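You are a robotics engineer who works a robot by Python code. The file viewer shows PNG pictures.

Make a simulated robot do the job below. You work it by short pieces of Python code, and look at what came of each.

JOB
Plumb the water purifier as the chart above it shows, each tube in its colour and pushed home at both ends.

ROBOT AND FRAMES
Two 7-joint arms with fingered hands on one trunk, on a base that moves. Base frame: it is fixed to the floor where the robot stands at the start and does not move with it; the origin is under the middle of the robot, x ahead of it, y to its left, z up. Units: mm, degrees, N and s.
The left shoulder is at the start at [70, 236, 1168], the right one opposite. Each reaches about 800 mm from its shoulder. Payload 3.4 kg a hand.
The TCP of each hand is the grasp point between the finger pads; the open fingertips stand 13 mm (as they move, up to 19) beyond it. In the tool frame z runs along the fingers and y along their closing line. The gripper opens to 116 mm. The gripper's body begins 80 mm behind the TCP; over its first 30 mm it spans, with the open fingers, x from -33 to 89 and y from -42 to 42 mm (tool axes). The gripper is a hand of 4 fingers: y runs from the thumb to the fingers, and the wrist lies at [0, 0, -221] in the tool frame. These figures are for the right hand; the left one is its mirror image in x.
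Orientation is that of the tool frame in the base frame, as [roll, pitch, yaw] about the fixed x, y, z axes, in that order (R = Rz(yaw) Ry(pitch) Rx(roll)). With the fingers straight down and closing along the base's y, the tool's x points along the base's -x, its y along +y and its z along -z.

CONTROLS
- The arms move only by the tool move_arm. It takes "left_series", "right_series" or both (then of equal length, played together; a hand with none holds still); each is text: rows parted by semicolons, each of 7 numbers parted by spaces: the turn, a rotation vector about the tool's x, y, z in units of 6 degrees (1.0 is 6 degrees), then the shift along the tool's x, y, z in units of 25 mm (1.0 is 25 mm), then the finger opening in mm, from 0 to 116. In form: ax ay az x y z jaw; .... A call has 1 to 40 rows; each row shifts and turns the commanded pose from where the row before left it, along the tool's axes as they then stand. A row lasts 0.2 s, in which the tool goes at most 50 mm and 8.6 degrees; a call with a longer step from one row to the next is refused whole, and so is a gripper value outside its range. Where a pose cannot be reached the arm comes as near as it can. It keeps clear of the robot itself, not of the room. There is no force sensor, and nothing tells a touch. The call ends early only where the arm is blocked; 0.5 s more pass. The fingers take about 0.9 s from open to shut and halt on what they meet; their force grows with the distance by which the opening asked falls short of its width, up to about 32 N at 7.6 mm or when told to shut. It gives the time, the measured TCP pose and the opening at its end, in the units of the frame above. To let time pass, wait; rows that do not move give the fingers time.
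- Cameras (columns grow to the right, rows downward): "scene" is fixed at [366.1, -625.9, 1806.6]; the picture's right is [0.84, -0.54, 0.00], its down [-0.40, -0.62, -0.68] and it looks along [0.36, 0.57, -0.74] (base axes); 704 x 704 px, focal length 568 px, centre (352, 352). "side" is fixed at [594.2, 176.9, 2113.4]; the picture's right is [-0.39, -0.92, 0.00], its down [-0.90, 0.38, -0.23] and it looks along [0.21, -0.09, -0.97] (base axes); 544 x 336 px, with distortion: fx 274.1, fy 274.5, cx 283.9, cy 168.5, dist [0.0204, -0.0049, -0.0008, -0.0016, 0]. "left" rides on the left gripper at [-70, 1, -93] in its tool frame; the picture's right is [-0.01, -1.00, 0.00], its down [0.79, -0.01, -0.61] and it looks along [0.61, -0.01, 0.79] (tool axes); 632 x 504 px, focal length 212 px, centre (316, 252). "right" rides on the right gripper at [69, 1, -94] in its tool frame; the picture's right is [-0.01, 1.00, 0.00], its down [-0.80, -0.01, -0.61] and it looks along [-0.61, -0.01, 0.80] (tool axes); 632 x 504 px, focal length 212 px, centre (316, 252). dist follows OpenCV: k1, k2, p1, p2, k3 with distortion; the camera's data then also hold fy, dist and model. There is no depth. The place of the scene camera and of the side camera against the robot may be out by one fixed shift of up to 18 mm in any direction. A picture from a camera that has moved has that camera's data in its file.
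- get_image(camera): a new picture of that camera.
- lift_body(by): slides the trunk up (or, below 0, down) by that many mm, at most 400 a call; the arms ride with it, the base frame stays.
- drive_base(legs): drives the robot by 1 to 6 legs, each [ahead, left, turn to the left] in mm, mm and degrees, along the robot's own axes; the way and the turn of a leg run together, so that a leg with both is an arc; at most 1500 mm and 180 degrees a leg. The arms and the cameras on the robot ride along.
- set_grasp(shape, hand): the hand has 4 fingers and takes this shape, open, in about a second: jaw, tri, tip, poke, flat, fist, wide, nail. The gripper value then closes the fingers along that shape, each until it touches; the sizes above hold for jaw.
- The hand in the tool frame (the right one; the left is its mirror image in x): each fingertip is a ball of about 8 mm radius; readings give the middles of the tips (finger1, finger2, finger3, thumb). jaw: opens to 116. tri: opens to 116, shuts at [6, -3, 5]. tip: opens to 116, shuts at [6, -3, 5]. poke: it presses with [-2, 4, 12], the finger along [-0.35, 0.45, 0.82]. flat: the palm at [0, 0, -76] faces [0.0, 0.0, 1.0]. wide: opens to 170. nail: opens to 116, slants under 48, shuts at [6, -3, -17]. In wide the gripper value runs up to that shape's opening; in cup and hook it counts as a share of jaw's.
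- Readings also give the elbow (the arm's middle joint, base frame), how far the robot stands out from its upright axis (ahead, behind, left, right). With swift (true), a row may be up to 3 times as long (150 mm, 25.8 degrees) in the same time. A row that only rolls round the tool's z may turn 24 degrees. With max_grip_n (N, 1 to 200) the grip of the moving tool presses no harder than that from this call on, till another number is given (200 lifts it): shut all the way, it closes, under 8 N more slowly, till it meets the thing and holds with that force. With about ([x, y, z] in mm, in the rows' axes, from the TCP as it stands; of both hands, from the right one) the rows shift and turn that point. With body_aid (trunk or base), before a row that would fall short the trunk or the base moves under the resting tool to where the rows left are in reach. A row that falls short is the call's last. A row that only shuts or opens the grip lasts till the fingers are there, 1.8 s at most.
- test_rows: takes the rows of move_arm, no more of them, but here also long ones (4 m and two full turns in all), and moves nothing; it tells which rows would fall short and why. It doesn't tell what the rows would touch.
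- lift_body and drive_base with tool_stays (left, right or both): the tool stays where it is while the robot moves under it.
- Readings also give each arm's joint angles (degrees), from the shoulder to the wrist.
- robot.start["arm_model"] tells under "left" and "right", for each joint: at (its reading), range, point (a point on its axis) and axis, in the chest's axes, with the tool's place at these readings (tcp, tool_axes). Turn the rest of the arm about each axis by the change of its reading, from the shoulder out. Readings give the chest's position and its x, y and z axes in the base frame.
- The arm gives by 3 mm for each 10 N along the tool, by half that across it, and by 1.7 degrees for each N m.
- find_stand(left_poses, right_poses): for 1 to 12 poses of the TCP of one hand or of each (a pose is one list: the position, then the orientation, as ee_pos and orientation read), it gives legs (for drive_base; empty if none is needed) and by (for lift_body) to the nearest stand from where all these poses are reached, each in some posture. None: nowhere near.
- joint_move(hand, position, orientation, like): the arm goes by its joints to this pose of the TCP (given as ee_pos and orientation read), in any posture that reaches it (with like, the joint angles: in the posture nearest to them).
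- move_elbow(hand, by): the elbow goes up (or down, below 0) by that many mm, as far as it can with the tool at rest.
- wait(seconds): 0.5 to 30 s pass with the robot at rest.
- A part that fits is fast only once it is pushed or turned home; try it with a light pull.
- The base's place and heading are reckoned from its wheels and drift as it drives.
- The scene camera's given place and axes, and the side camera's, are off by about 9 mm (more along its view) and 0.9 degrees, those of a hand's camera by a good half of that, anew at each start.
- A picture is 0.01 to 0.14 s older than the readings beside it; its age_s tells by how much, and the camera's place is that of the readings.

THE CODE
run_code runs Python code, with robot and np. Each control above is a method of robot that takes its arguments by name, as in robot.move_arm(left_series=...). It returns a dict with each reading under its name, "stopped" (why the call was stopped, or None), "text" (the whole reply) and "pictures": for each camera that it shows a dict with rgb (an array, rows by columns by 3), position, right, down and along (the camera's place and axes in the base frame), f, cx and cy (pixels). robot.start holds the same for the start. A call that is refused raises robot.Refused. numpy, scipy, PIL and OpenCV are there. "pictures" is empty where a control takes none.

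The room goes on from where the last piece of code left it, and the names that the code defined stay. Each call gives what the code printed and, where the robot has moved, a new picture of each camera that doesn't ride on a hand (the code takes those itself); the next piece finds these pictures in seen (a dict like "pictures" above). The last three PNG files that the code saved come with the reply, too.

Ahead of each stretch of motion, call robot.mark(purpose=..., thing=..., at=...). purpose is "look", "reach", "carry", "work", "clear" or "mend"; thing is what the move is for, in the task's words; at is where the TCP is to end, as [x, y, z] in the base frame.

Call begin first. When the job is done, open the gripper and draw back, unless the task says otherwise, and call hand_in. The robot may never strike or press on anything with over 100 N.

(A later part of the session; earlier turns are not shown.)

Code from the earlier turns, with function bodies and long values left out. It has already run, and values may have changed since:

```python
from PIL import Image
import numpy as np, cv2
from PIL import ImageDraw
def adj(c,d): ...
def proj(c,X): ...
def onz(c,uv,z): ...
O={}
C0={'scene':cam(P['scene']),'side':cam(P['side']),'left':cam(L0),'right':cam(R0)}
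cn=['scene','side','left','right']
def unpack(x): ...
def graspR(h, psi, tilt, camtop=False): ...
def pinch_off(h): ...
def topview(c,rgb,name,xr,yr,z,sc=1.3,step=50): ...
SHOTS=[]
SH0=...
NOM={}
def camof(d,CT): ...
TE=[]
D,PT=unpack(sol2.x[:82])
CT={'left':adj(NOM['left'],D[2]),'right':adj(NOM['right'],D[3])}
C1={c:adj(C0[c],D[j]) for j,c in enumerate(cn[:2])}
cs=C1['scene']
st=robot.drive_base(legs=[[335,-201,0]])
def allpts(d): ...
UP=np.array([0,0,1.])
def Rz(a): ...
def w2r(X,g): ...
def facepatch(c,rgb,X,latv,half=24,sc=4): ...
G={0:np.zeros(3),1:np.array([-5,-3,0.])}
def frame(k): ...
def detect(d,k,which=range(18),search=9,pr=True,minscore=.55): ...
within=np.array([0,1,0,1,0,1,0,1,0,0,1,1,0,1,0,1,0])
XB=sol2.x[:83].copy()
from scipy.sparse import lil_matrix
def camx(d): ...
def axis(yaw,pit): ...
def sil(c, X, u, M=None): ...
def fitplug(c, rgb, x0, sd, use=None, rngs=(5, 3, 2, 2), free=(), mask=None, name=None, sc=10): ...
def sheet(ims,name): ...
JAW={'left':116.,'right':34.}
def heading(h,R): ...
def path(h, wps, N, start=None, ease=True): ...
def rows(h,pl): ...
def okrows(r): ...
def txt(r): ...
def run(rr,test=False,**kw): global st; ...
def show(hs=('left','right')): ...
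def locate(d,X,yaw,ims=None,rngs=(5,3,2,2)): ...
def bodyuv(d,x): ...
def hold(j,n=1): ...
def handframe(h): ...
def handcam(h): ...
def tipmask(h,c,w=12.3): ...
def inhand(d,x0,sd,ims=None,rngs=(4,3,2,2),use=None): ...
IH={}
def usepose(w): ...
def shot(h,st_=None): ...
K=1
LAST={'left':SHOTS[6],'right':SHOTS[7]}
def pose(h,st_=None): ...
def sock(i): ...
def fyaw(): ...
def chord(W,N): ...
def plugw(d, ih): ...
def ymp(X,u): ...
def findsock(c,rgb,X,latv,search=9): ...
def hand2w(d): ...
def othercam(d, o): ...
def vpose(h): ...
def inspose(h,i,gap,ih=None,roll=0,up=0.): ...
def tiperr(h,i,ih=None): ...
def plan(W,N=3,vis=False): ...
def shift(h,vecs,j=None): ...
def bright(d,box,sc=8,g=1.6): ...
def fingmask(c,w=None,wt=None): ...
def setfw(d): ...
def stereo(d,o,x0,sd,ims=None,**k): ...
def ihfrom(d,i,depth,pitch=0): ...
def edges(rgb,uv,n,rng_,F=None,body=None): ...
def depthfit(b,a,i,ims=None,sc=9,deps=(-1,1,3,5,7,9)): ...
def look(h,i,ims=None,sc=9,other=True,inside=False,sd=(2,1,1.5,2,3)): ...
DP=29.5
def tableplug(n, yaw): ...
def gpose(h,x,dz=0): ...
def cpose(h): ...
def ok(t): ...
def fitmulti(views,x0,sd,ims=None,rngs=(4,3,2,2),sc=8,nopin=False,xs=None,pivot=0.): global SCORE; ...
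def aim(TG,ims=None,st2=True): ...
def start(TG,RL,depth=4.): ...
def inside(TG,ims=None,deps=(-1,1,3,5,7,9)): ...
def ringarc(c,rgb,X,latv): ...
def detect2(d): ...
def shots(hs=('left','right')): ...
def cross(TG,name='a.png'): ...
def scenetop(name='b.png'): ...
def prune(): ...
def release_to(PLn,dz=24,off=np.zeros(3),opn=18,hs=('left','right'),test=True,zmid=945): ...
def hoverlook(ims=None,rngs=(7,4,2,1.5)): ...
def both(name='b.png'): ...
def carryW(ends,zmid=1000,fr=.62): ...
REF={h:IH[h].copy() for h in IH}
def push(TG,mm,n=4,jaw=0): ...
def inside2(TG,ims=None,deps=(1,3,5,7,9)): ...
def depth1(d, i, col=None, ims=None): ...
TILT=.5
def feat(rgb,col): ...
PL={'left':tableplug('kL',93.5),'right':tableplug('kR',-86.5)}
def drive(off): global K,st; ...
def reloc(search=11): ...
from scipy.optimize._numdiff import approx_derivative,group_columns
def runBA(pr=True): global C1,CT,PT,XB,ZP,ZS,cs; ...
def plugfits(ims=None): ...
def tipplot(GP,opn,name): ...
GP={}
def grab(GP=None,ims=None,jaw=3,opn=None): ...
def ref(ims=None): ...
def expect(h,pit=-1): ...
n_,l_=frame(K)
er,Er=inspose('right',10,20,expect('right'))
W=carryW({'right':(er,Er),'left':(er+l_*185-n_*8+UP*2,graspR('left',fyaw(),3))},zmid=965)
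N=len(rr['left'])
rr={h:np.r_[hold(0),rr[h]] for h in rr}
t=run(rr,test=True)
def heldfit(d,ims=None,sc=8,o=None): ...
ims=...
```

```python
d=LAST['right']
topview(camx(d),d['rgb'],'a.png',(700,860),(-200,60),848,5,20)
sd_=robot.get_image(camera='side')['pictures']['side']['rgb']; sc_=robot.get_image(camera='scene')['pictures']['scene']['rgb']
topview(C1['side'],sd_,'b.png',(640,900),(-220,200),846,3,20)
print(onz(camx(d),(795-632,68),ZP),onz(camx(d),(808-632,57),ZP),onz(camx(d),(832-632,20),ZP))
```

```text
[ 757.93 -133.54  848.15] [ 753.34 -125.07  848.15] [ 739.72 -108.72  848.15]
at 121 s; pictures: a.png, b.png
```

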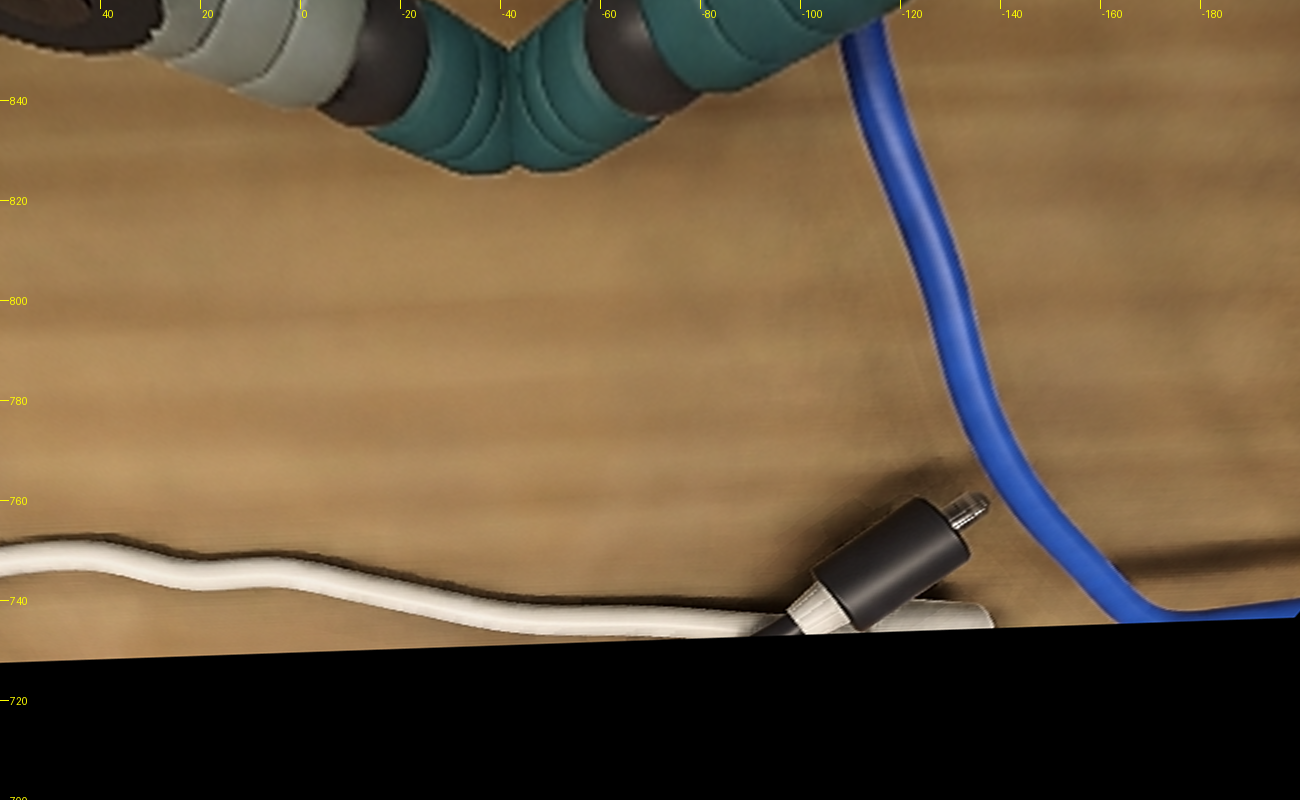

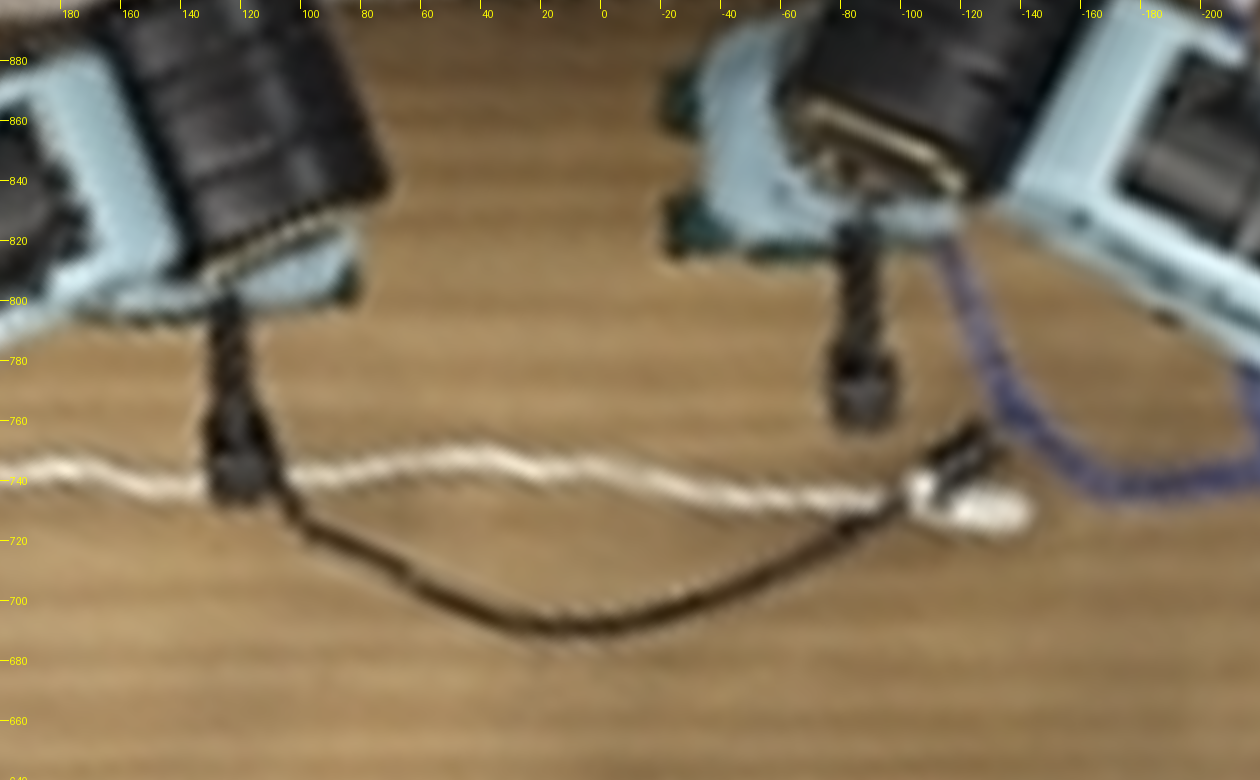

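```python
pl,Rl_=vpose('left');pr,Rr_=vpose('right')
JAW['right']=18
W={'left':[(.5,np.array([806,195,900]),graspR('left',22,3),0),(1,np.array([778,250,898]),graspR('left',42,3),0)],
   'right':[(.4,np.array([800,-45,925]),graspR('right',-28,TILT),18),(1,np.array([703,-35,905]),graspR('right',-72,TILT),18)]}
rr=plan(W,12,vis=True); t=run(rr,test=True)
if ok(t):
    robot.mark(purpose='mend',thing='black tube',at=[703,-35,905])
    run(rr); shots(); show(); both(); d=LAST['right']; topview(camx(d),d['rgb'],'a.png',(630,790),(-160,80),848,5,20)
```

```text
test: every row is in reach
left fingertips at the last pose, as now bent (base frame): [[753.0, 220.0, 897.0], [783.0, 243.0, 898.0], [770.0, 257.0, 899.0], [745.0, 229.0, 898.0]]
right fingertips at the last pose, as now bent (base frame): [[694.0, 2.0, 907.0], [707.0, -33.0, 907.0], [698.0, -36.0, 907.0], [686.0, 0.0, 908.0]]
left pinch [777.94 250.09 897.74] head/tilt [42.06  3.06] roll 0.20 w 2.6 q [  94   52 -102  116   85  -81   16]
right pinch [703.05 -36.31 906.53] head/tilt [-71.84   0.66] roll 0.21 w 18.9 q [ 72  34 -80 121  77 -98  68]
at 124 s; pictures: scene, side, b.png, a.png
```

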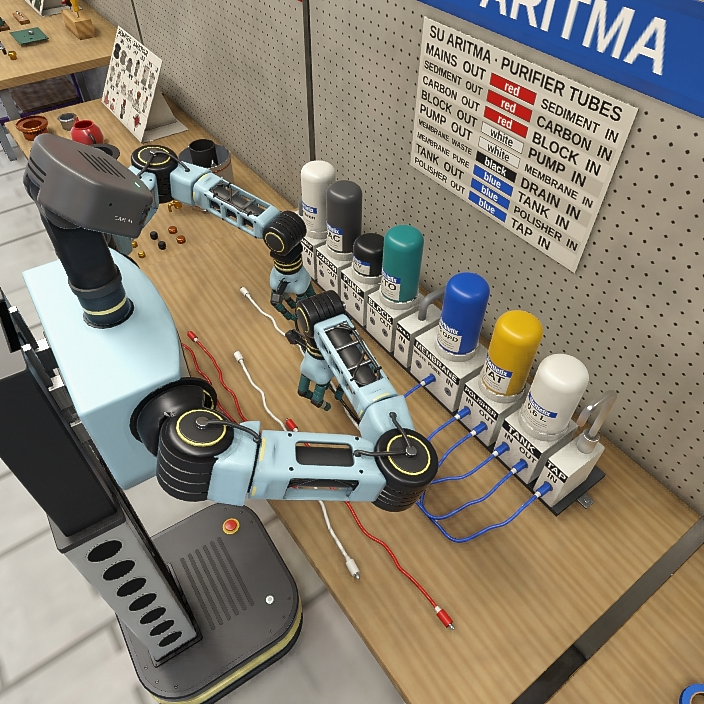

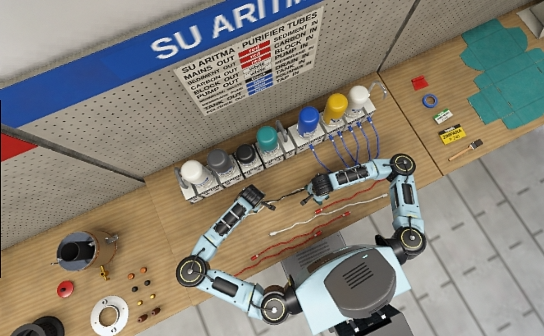

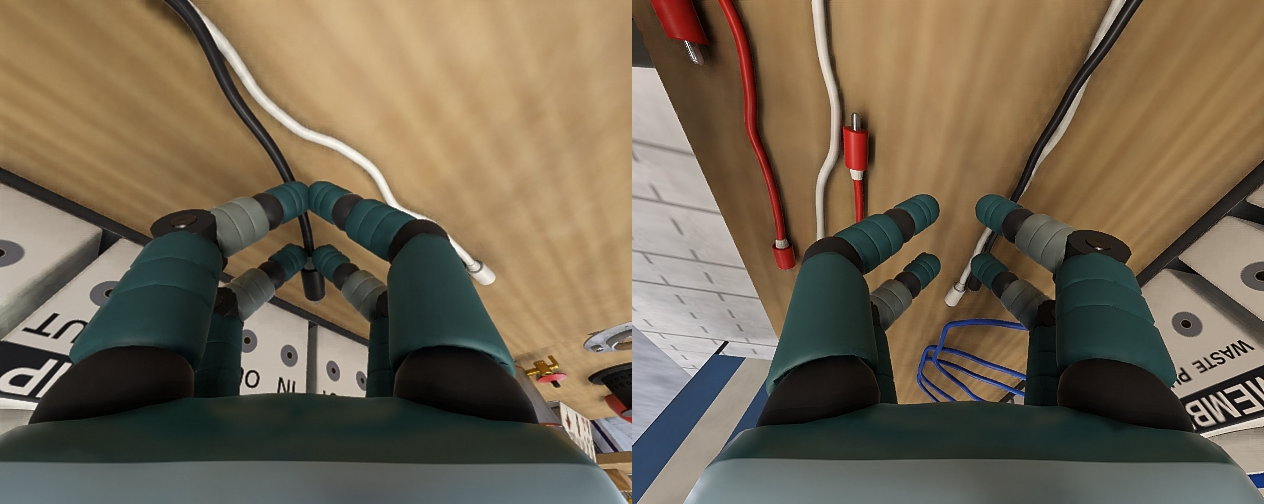

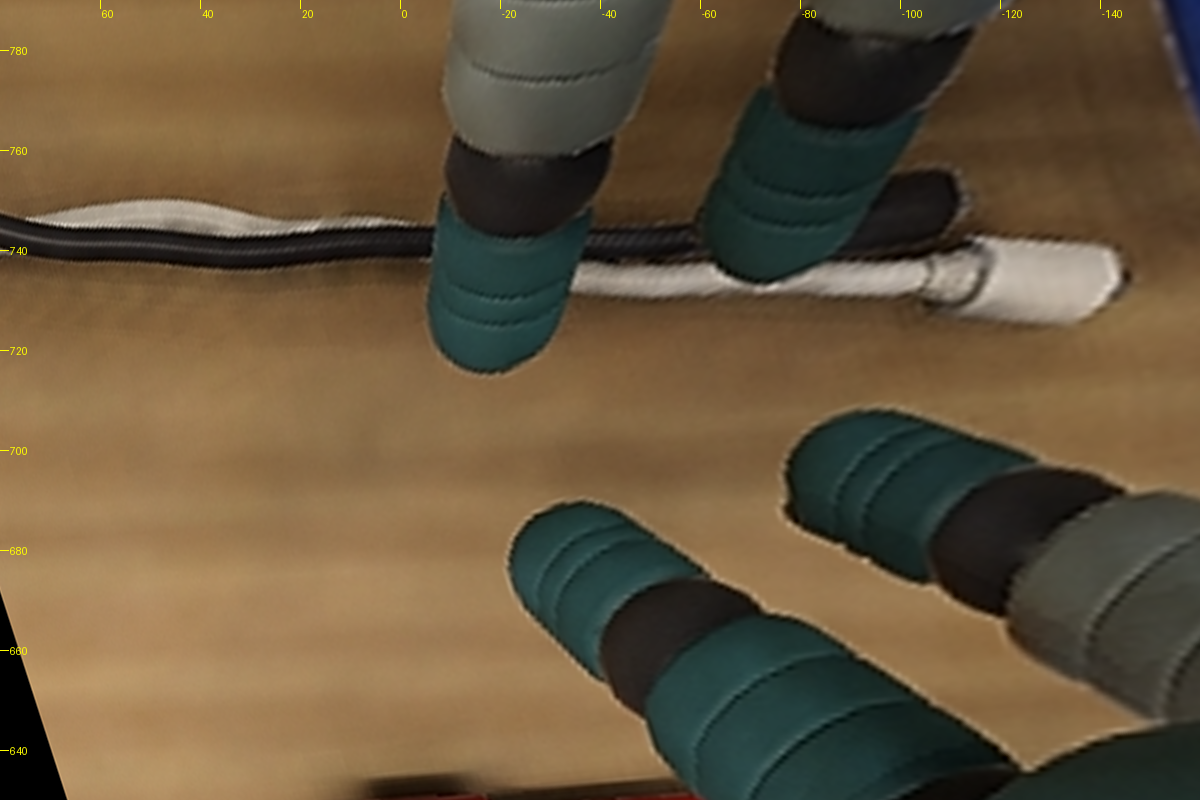

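```python
pl,Rl_=vpose('left')
W={'left':[(1,pl+[6,26,0],graspR('left',58,3),0)],'right':[(1,np.array([747,-62,886]),graspR('right',-84,TILT),18)]}
rr=plan(W,7,vis=True); t=run(rr,test=True)
if ok(t):
    robot.mark(purpose='mend',thing='black tube',at=[747,-43,891])
    run(rr); shots(); show(); both(); d=LAST['right']; topview(camx(d),d['rgb'],'a.png',(690,830),(-160,80),848,5,20)
```

```text
test: every row is in reach
left fingertips at the last pose, as now bent (base frame): [[768.0, 241.0, 897.0], [791.0, 271.0, 898.0], [775.0, 281.0, 899.0], [758.0, 247.0, 898.0]]
right fingertips at the last pose, as now bent (base frame): [[759.0, -22.0, 886.0], [763.0, -59.0, 885.0], [729.0, -63.0, 887.0], [725.0, -25.0, 886.0]]
left pinch [783.78 275.27 897.03] head/tilt [57.97  3.03] roll 0.08 w 2.6 q [  93   54 -101  113   85  -82   27]
right pinch [746.1  -62.35 885.89] head/tilt [-84.19   0.36] roll -0.55 w 18.9 q [ 70  36 -79 112  75 -96  69]
at 125 s; pictures: scene, side, b.png, a.png
```

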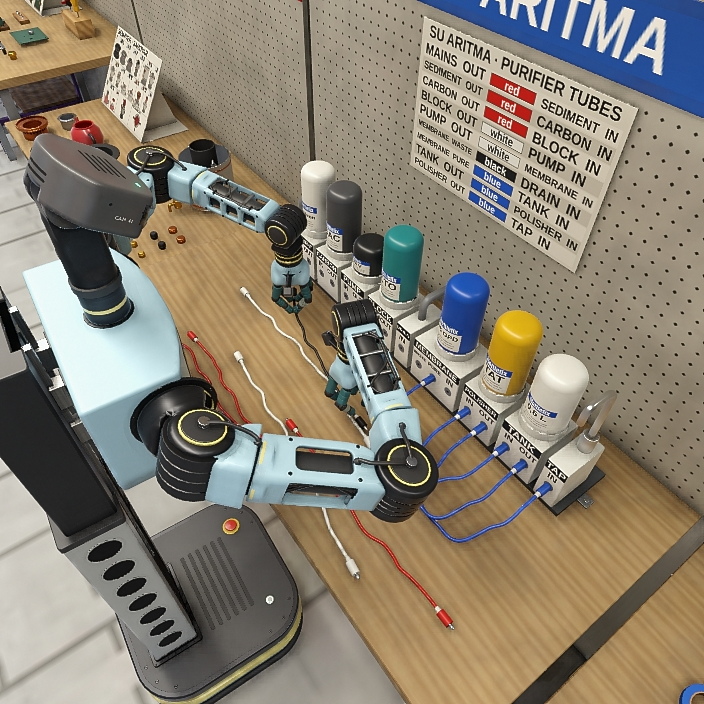

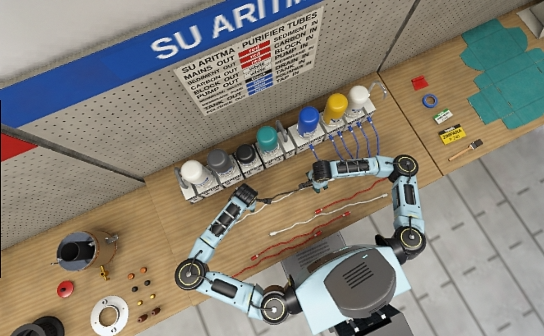

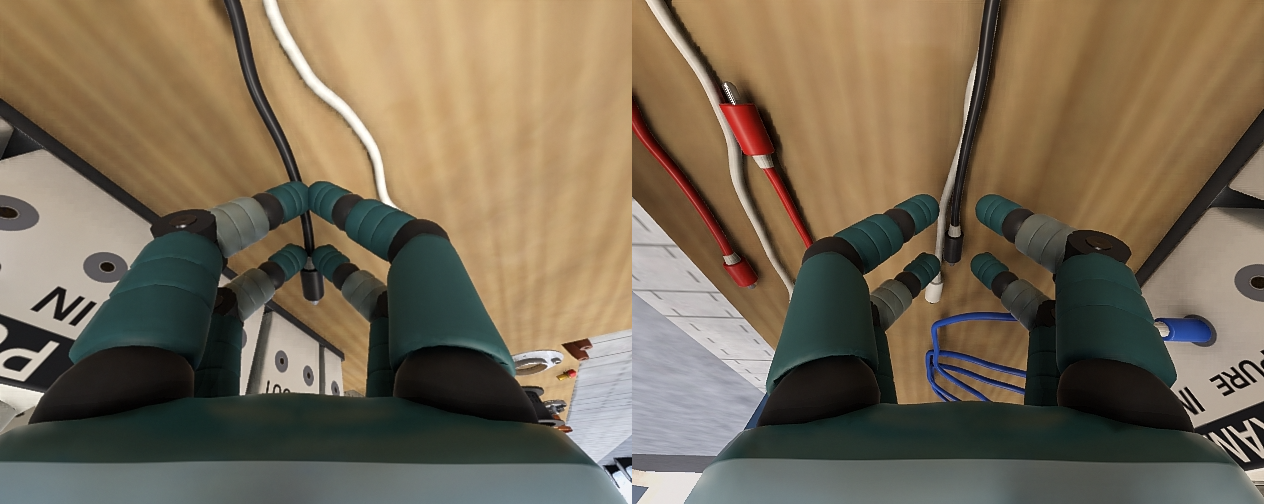

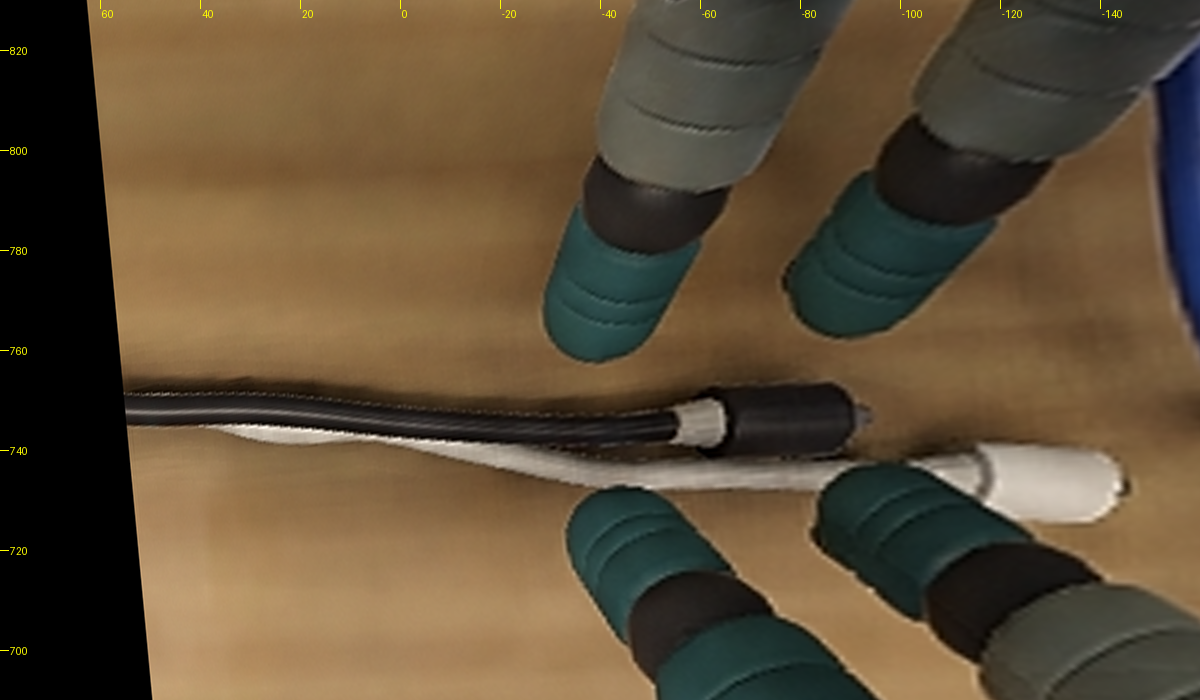

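```python
Rs=graspR('right',-88,TILT); p0=np.array([744.5,-69,856.])
W={'right':[(.35,p0,Rs,18),(.75,p0+[38,1,0],Rs,18),(1,p0+[35,12,20],Rs,18)]}
pl_=path('right',W['right'][:1],4,start=vpose('right'),ease=False) 
def seg(h,pts,start):
    o=[]
    for p,R,n,j in pts:
        pl_=path(h,[(1,p,R,j)],n,start=start); o.append(rows(h,pl_)); start=(p,R); JAW[h]=j
    return np.concatenate(o)
r=seg('right',[(p0,Rs,4,18),(p0+[38,1,0],Rs,6,18),(p0+[35,13,18],Rs,3,18)],vpose('right'))
run({'right':r}); shots(); show(); both(); d=LAST['right']; topview(camx(d),d['rgb'],'a.png',(710,850),(-160,80),848,5,20)
```

```text
left pinch [783.68 275.32 896.95] head/tilt [57.91  3.05] roll 0.09 w 2.6 q [  93   54 -101  113   85  -82   27]
right pinch [778.12 -55.96 874.43] head/tilt [-88.05   0.7 ] roll 0.30 w 19.1 q [ 70  32 -79 104  73 -95  68]
at 129 s; pictures: scene, side, b.png, a.png
```

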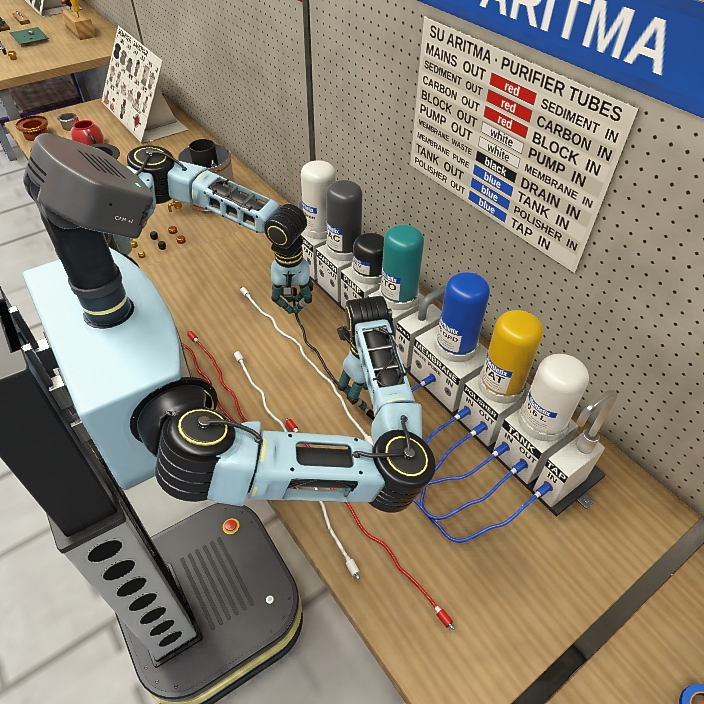

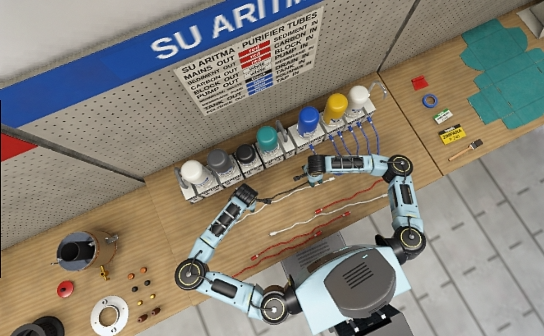

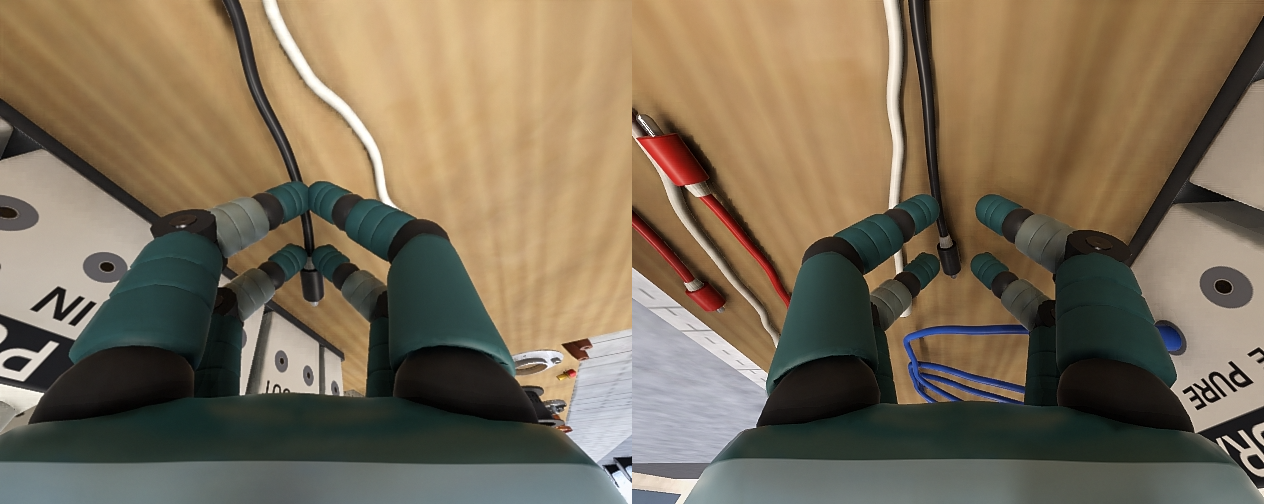

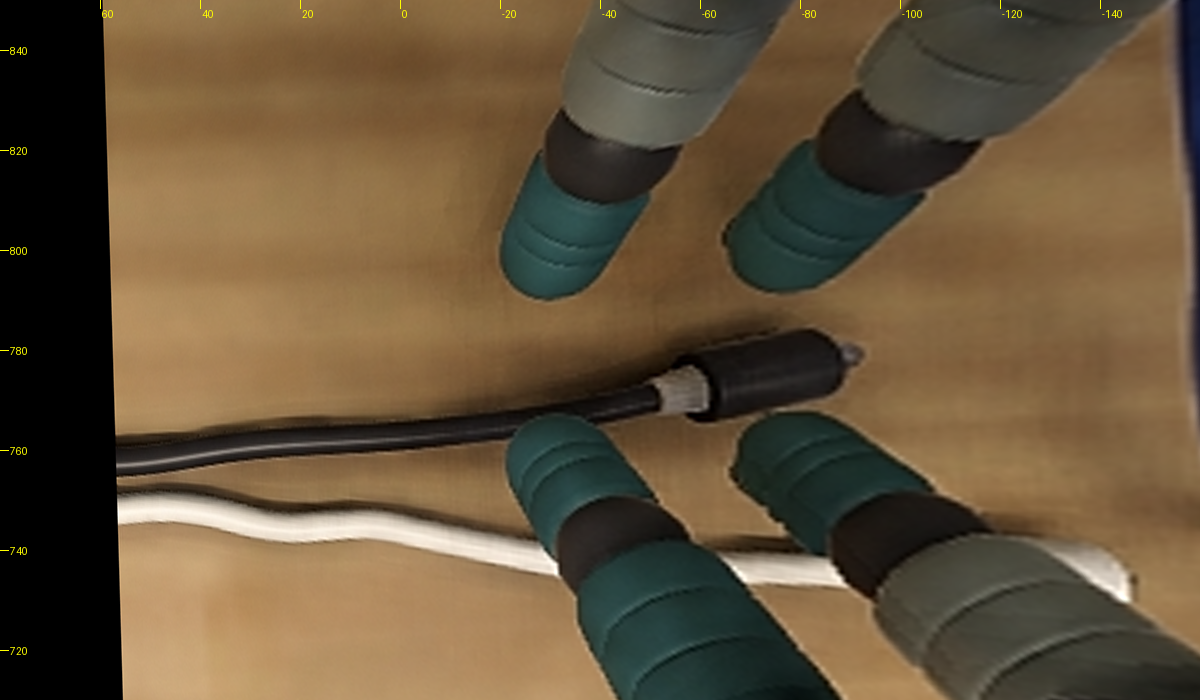

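```python
def plugfit1(h,x0,ims=None):
    d=LAST[h]; c=camx(d); x0=np.array(x0,float); x0[2]=ZP; best=[]
    for da in (-5,0,5):
      for dl in (-4,0,4):
        xs=x0.copy(); xs[:3]+=da*axis(x0[3],0)+dl*axis(x0[3]+90,0)
        x,sd=fitmulti([(c,d['rgb'],lambda uv:np.ones(len(uv)),.45)],x0,[6,6,.05,8,.1],None,rngs=(4,3,2),xs=xs); best.append((SCORE,x))
    best.sort(key=lambda t:-t[0])
    x,sd=fitmulti([(c,d['rgb'],lambda uv:np.ones(len(uv)),.45)],x0,[6,6,.05,8,.1],ims,rngs=(2,1.5),xs=best[0][1],sc=7); print(h,x,SCORE); return x
def gpose(h,x,dz=0):
    p=x[:3]-axis(x[3],0)*DP; p[2]=ZP-2.2+dz
    return p,graspR(h,x[3],TILT)
ims=[]; PL={'right':plugfit1('right',[777,-82,0,-77,0],ims)}
p,R=gpose('right',PL['right']); REFL=REF['left'].copy()
robot.mark(purpose='mend',thing='black tube',at=list(p))
grab({'right':(p,graspR('right',PL['right'][3]-3,TILT))},ims,opn=13); print(p,st['chest axes'][0][2])
sheet(ims+[bright(LAST['right'],(255,120,395,330),3,1.3)],'a.png')
```

```text
right [777.36 -81.57 848.06 -77.51   0.01] 28.340997066072767
right ih [31.53 -0.28 -1.56  0.87 -0.98] score 22 pinch [771.98 -52.04 848.91] tips [ 6.8  9.  -9.9 -8. ] [3.4 3.9 3.6 3.1]
[770.98 -52.77 845.87] -0.0019
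at 131 s; pictures: scene, side, a.png
```

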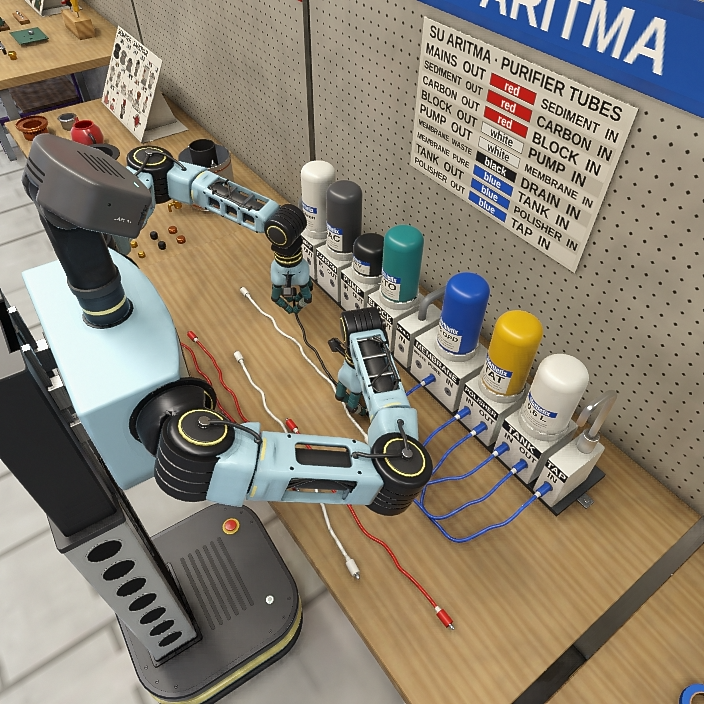

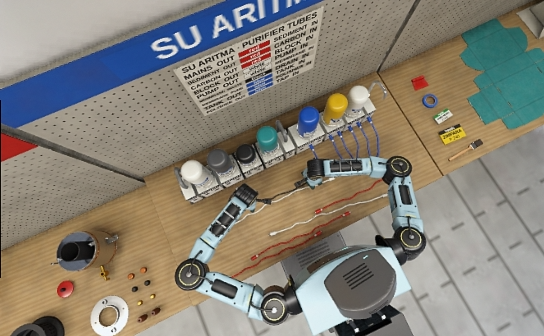

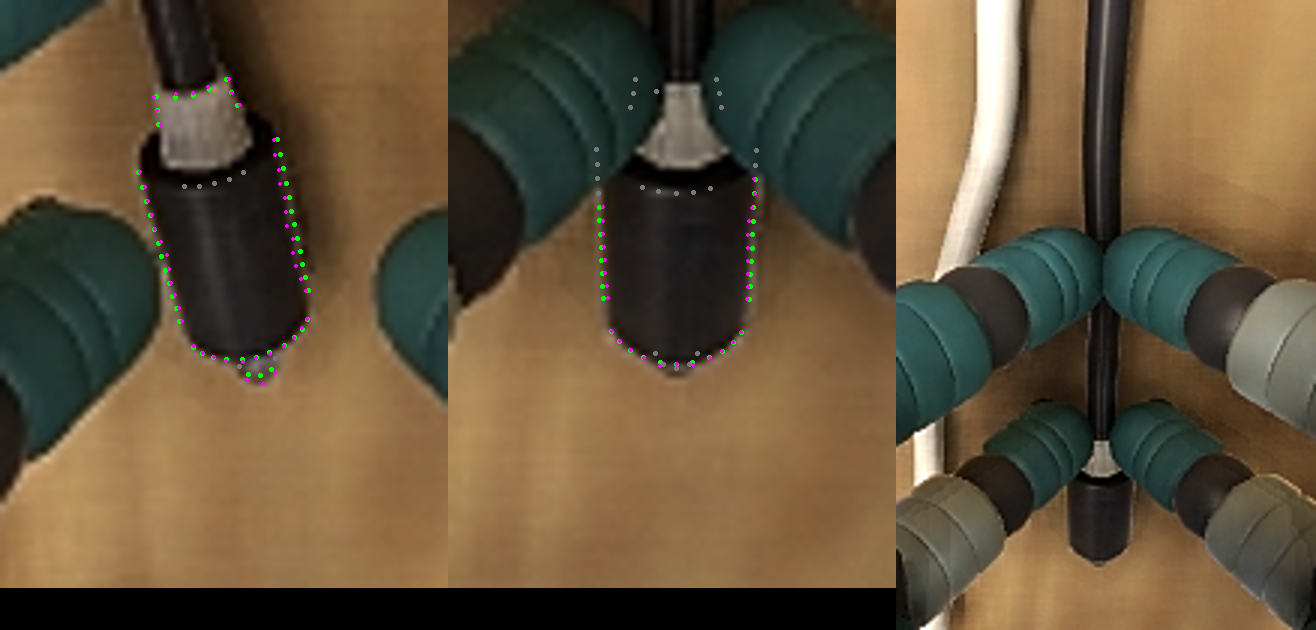

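```python
DPH={'left':29.5,'right':20.}
p,Rw=hand2w(LAST['right']); d0=Rw@np.array([11.3,-.3,0])
run({'right':np.r_[shift('right',[UP*2.4],19),hold(19),shift('right',[d0/2,d0/2],19),hold(19),hold(3)]})
def ref(ims=None,hs=None):
    for h in hs or PL:
        d=shot(h); p,R=pose(h); best=[]; D_=DPH[h]
        for yw in (-6,0,6):
          for dx in (-2,2):
            x,_=stereo(d,None,[D_,0,ZP-p[2],0,0],[3,2,.3,8,1],None,rngs=(4,3,2),pivot=D_,xs=[D_+dx,D_*np.radians(yw),ZP-p[2],yw,0]); best.append((SCORE,x))
        best.sort(key=lambda t:-t[0])
        IH[h],sd=stereo(d,None,[D_,0,ZP-p[2],0,0],[3,2,.3,8,1],ims,rngs=(2,1.5),sc=7,pivot=D_,xs=best[0][1]); REF[h]=IH[h].copy()
        print(h,'ih',IH[h],'score %.0f'%SCORE,'pinch',p,'tips',d['tips'][:,1],d['tips'][:,2])
ims=[]; ref(ims,['right']); sheet(ims+[bright(LAST['right'],(255,120,395,330),3,1.3)],'a.png')
```

```text
right ih [18.86 -0.34 -2.87  0.25 -0.12] score 16 pinch [773.13 -64.63 850.85] tips [ 1.8  9.6 -9.6 -8. ] [-1.5  2.5  2.3  1.1]
at 134 s; pictures: scene, side, a.png
```

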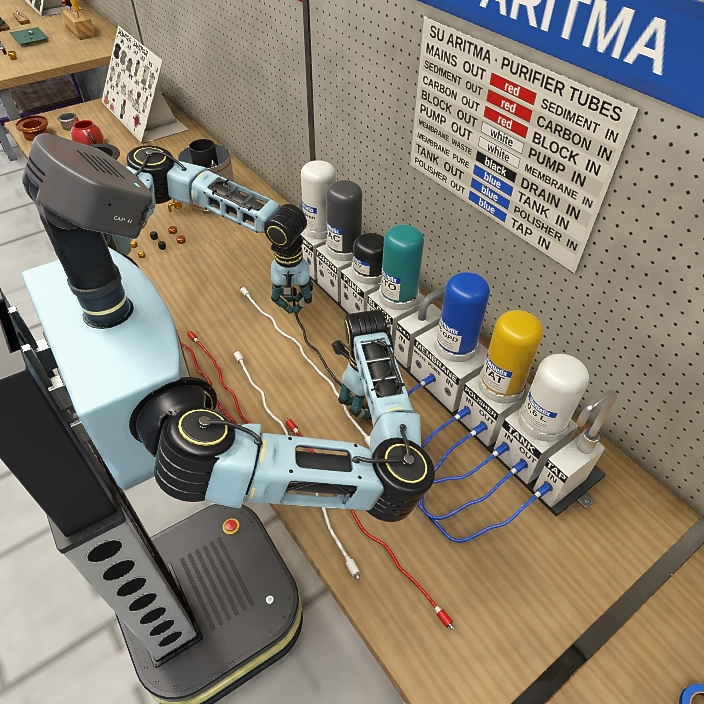

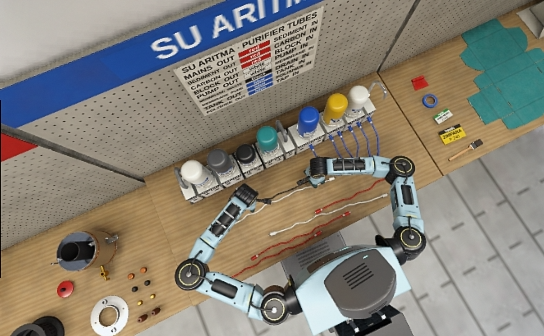

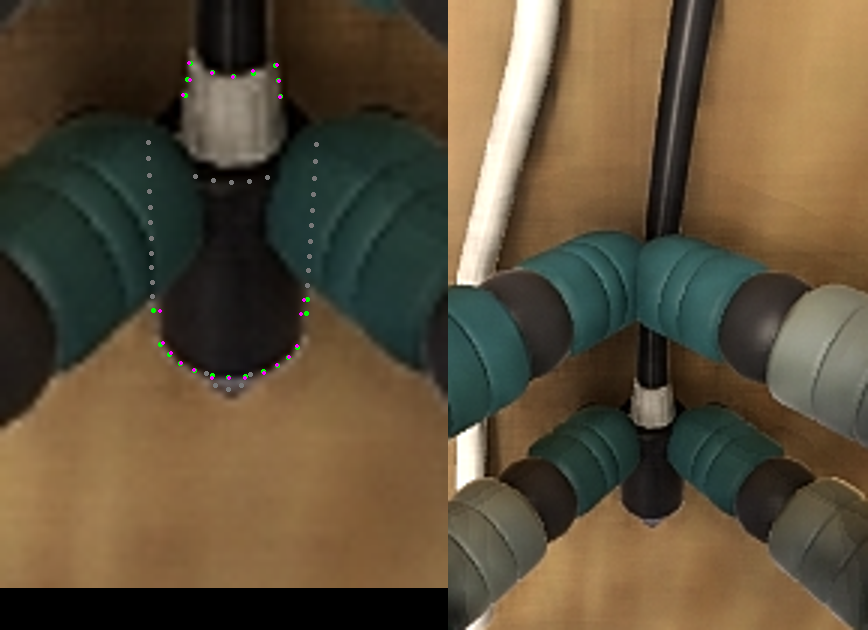

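```python
DPH['right']=17.5
d0=Rw@np.array([1.5,0,0])-UP*3.2
run({'right':np.r_[hold(20),shift('right',[d0/2,d0/2],20),hold(20),hold(6)]})
ims=[]; ref(ims,['right']); sheet(ims+[bright(LAST['right'],(255,120,395,330),3,1.3)],'a.png'); print(st['right_width'],st['chest axes'][0][2])
```

```text
right ih [17.59 -0.22 -0.32  0.05 -0.05] score 18 pinch [775.39 -65.96 848.29] tips [  5.7  11.6 -11.   -9. ] [2.  3.7 4.1 1.9]
11.7 -0.0021
at 137 s; pictures: scene, side, a.png
```

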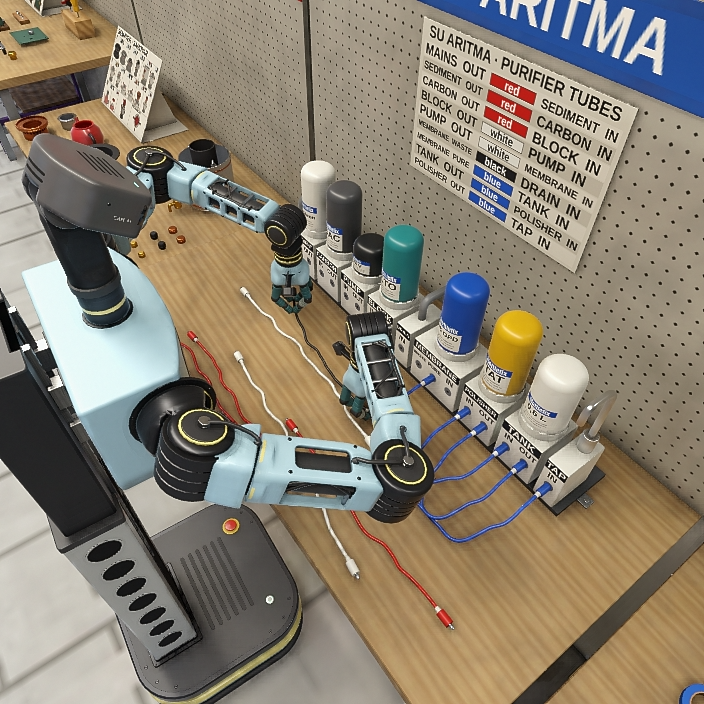

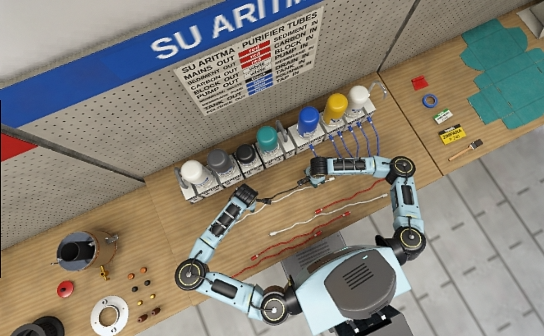

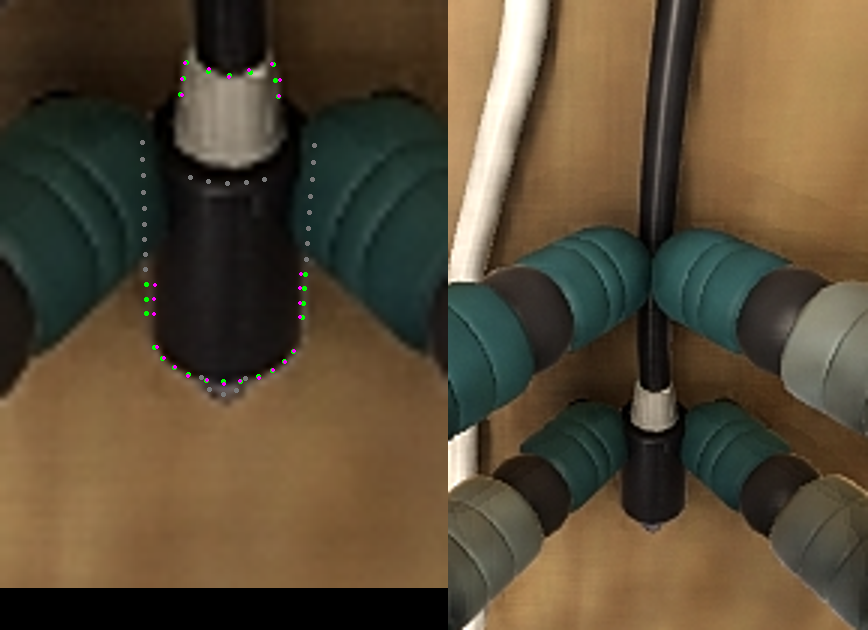

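```python
def heldfit(d,ims=None,sc=8,o=None):
    h=d['h']; r=REF[h]; D_=DPH[h]; neck=r[:3]-D_*axis(r[3],r[4]); best=[]
    for pit in (-12,-6,0,6,12,18):
      for yw in (-7,0,7):
        x,_=stereo(d,o,r,[.5,.8,.9,7,15],None,rngs=(3,2),pivot=D_,xs=np.r_[neck+D_*axis(yw,pit),yw,pit]); best.append((SCORE,x))
    best.sort(key=lambda t:-t[0])
    return stereo(d,o,r,[.5,.8,.9,7,15],ims,rngs=(2,1.5),pivot=D_,xs=best[0][1],sc=sc)
def aim(TG,ims=None,st2=True):
    for h,i in TG.items():
        d=LAST[h]; o=LAST['left' if h=='right' else 'right']
        x1,sd=heldfit(d,ims); sc1=SCORE; x=x1
        if st2 and o['t']==d['t']:
            x2,_=stereo(d,o,REF[h],[.8,.8,1.2,7,15],ims,rngs=(2,2,1.5),pivot=DPH[h],xs=x1,sc=6)
            if ims is not None: ims.pop(-2)
            if SCORE>sc1+8 and np.abs(x2-x1)[:3].max()<2: x=(x1+3*x2)/4
        IH[h]=x; print(h,'ih',x1,x,'score %.0f/%.0f'%(sc1,SCORE),'tip',tiperr(h,i),'socks',list(d['obs']),'tips',d['tips'][:,1],d['tips'][:,2])
REF['left']=REFL
xl,_=heldfit(LAST['left']); print(xl,SCORE)
el,El=inspose('left',9,22,np.r_[xl[:3],xl[3]*.5,xl[4]])
pl,Rl_=pose('left');pr,Rr_=pose('right'); pr=pr-UP*2.5
er=sock(9)-l_*190-n_*62+UP*28
W={'left':[(.2,pl+[0,-25,15],graspR('left',54,3),0),(.65,np.array([815,100,935]),graspR('left',20,2),0),(1,el,El,0)],
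   'right':[(.2,pr+[0,2,42],graspR('right',-76,TILT),6),(.65,np.array([812,-128,940]),graspR('right',-28,2),6),(1,er,graspR('right',0,3),6)]}
rr={h:rows(h,path(h,W[h],22,start=(pr,Rr_) if h=='right' else (pl,Rl_))) for h in W}; print([okrows(r) for r in rr.values()],chord(W,22)); t=run(rr,test=True)
if ok(t):
    robot.mark(purpose='carry',thing='black tube',at=list(el))
    run(rr); shots(); ims=[]; aim({'left':9,'right':10},ims); show(); both(); sheet([i.resize((384,504)) for i in ims],'a.png')
```

```text
[30.52  3.19  0.5   3.34  2.55] 22.196554967841955
[np.True_, np.True_] [277. 274. 271. 267. 261. 254. 246. 238. 229. 221. 214. 208. 203. 199. 196. 193. 191. 190. 189. 188. 188. 188. 188.]
test: every row is in reach
left fingertips at the last pose, as now bent (base frame): [[806.0, 0.0, 904.0], [844.0, 0.0, 902.0], [843.0, 18.0, 902.0], [805.0, 12.0, 905.0]]
right fingertips at the last pose, as now bent (base frame): [[815.0, -172.0, 928.0], [853.0, -166.0, 928.0], [854.0, -190.0, 928.0], [815.0, -187.0, 928.0]]
left ih [30.61  2.3   2.16  0.39  5.17] [30.61  2.3   2.16  0.39  5.17] score 22/27 tip [-20.32  -2.66   2.08  -1.06   2.41] socks ['s5', 's6', 's9', 's10', 's13'] tips [  6.2   8.2 -10.   -6.1] [3.5 5.2 4.9 3.2]
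right ih [17.7   0.01 -0.82  0.1  -0.98] [17.7   0.01 -0.82  0.1  -0.98] score 17/17 tip [ -36.06 -133.78   27.7    -3.91    1.58] socks ['s9', 's13', 's16', 's17'] tips [  5.7  11.6 -11.   -7.2] [2.  3.7 4.1 2. ]
left pinch [843.19   6.54 901.13] head/tilt [ 2.5  -2.31] roll -0.05 w 0.5 q [ 89   2 -96  68  93 -85 -23]
right pinch [ 852.88 -178.1   927.65] head/tilt [-0.1   3.01] roll -0.16 w 10.2 q [ 77  52 -77 101  80 -93 -41]
at 143 s; pictures: scene, side, b.png, a.png
```

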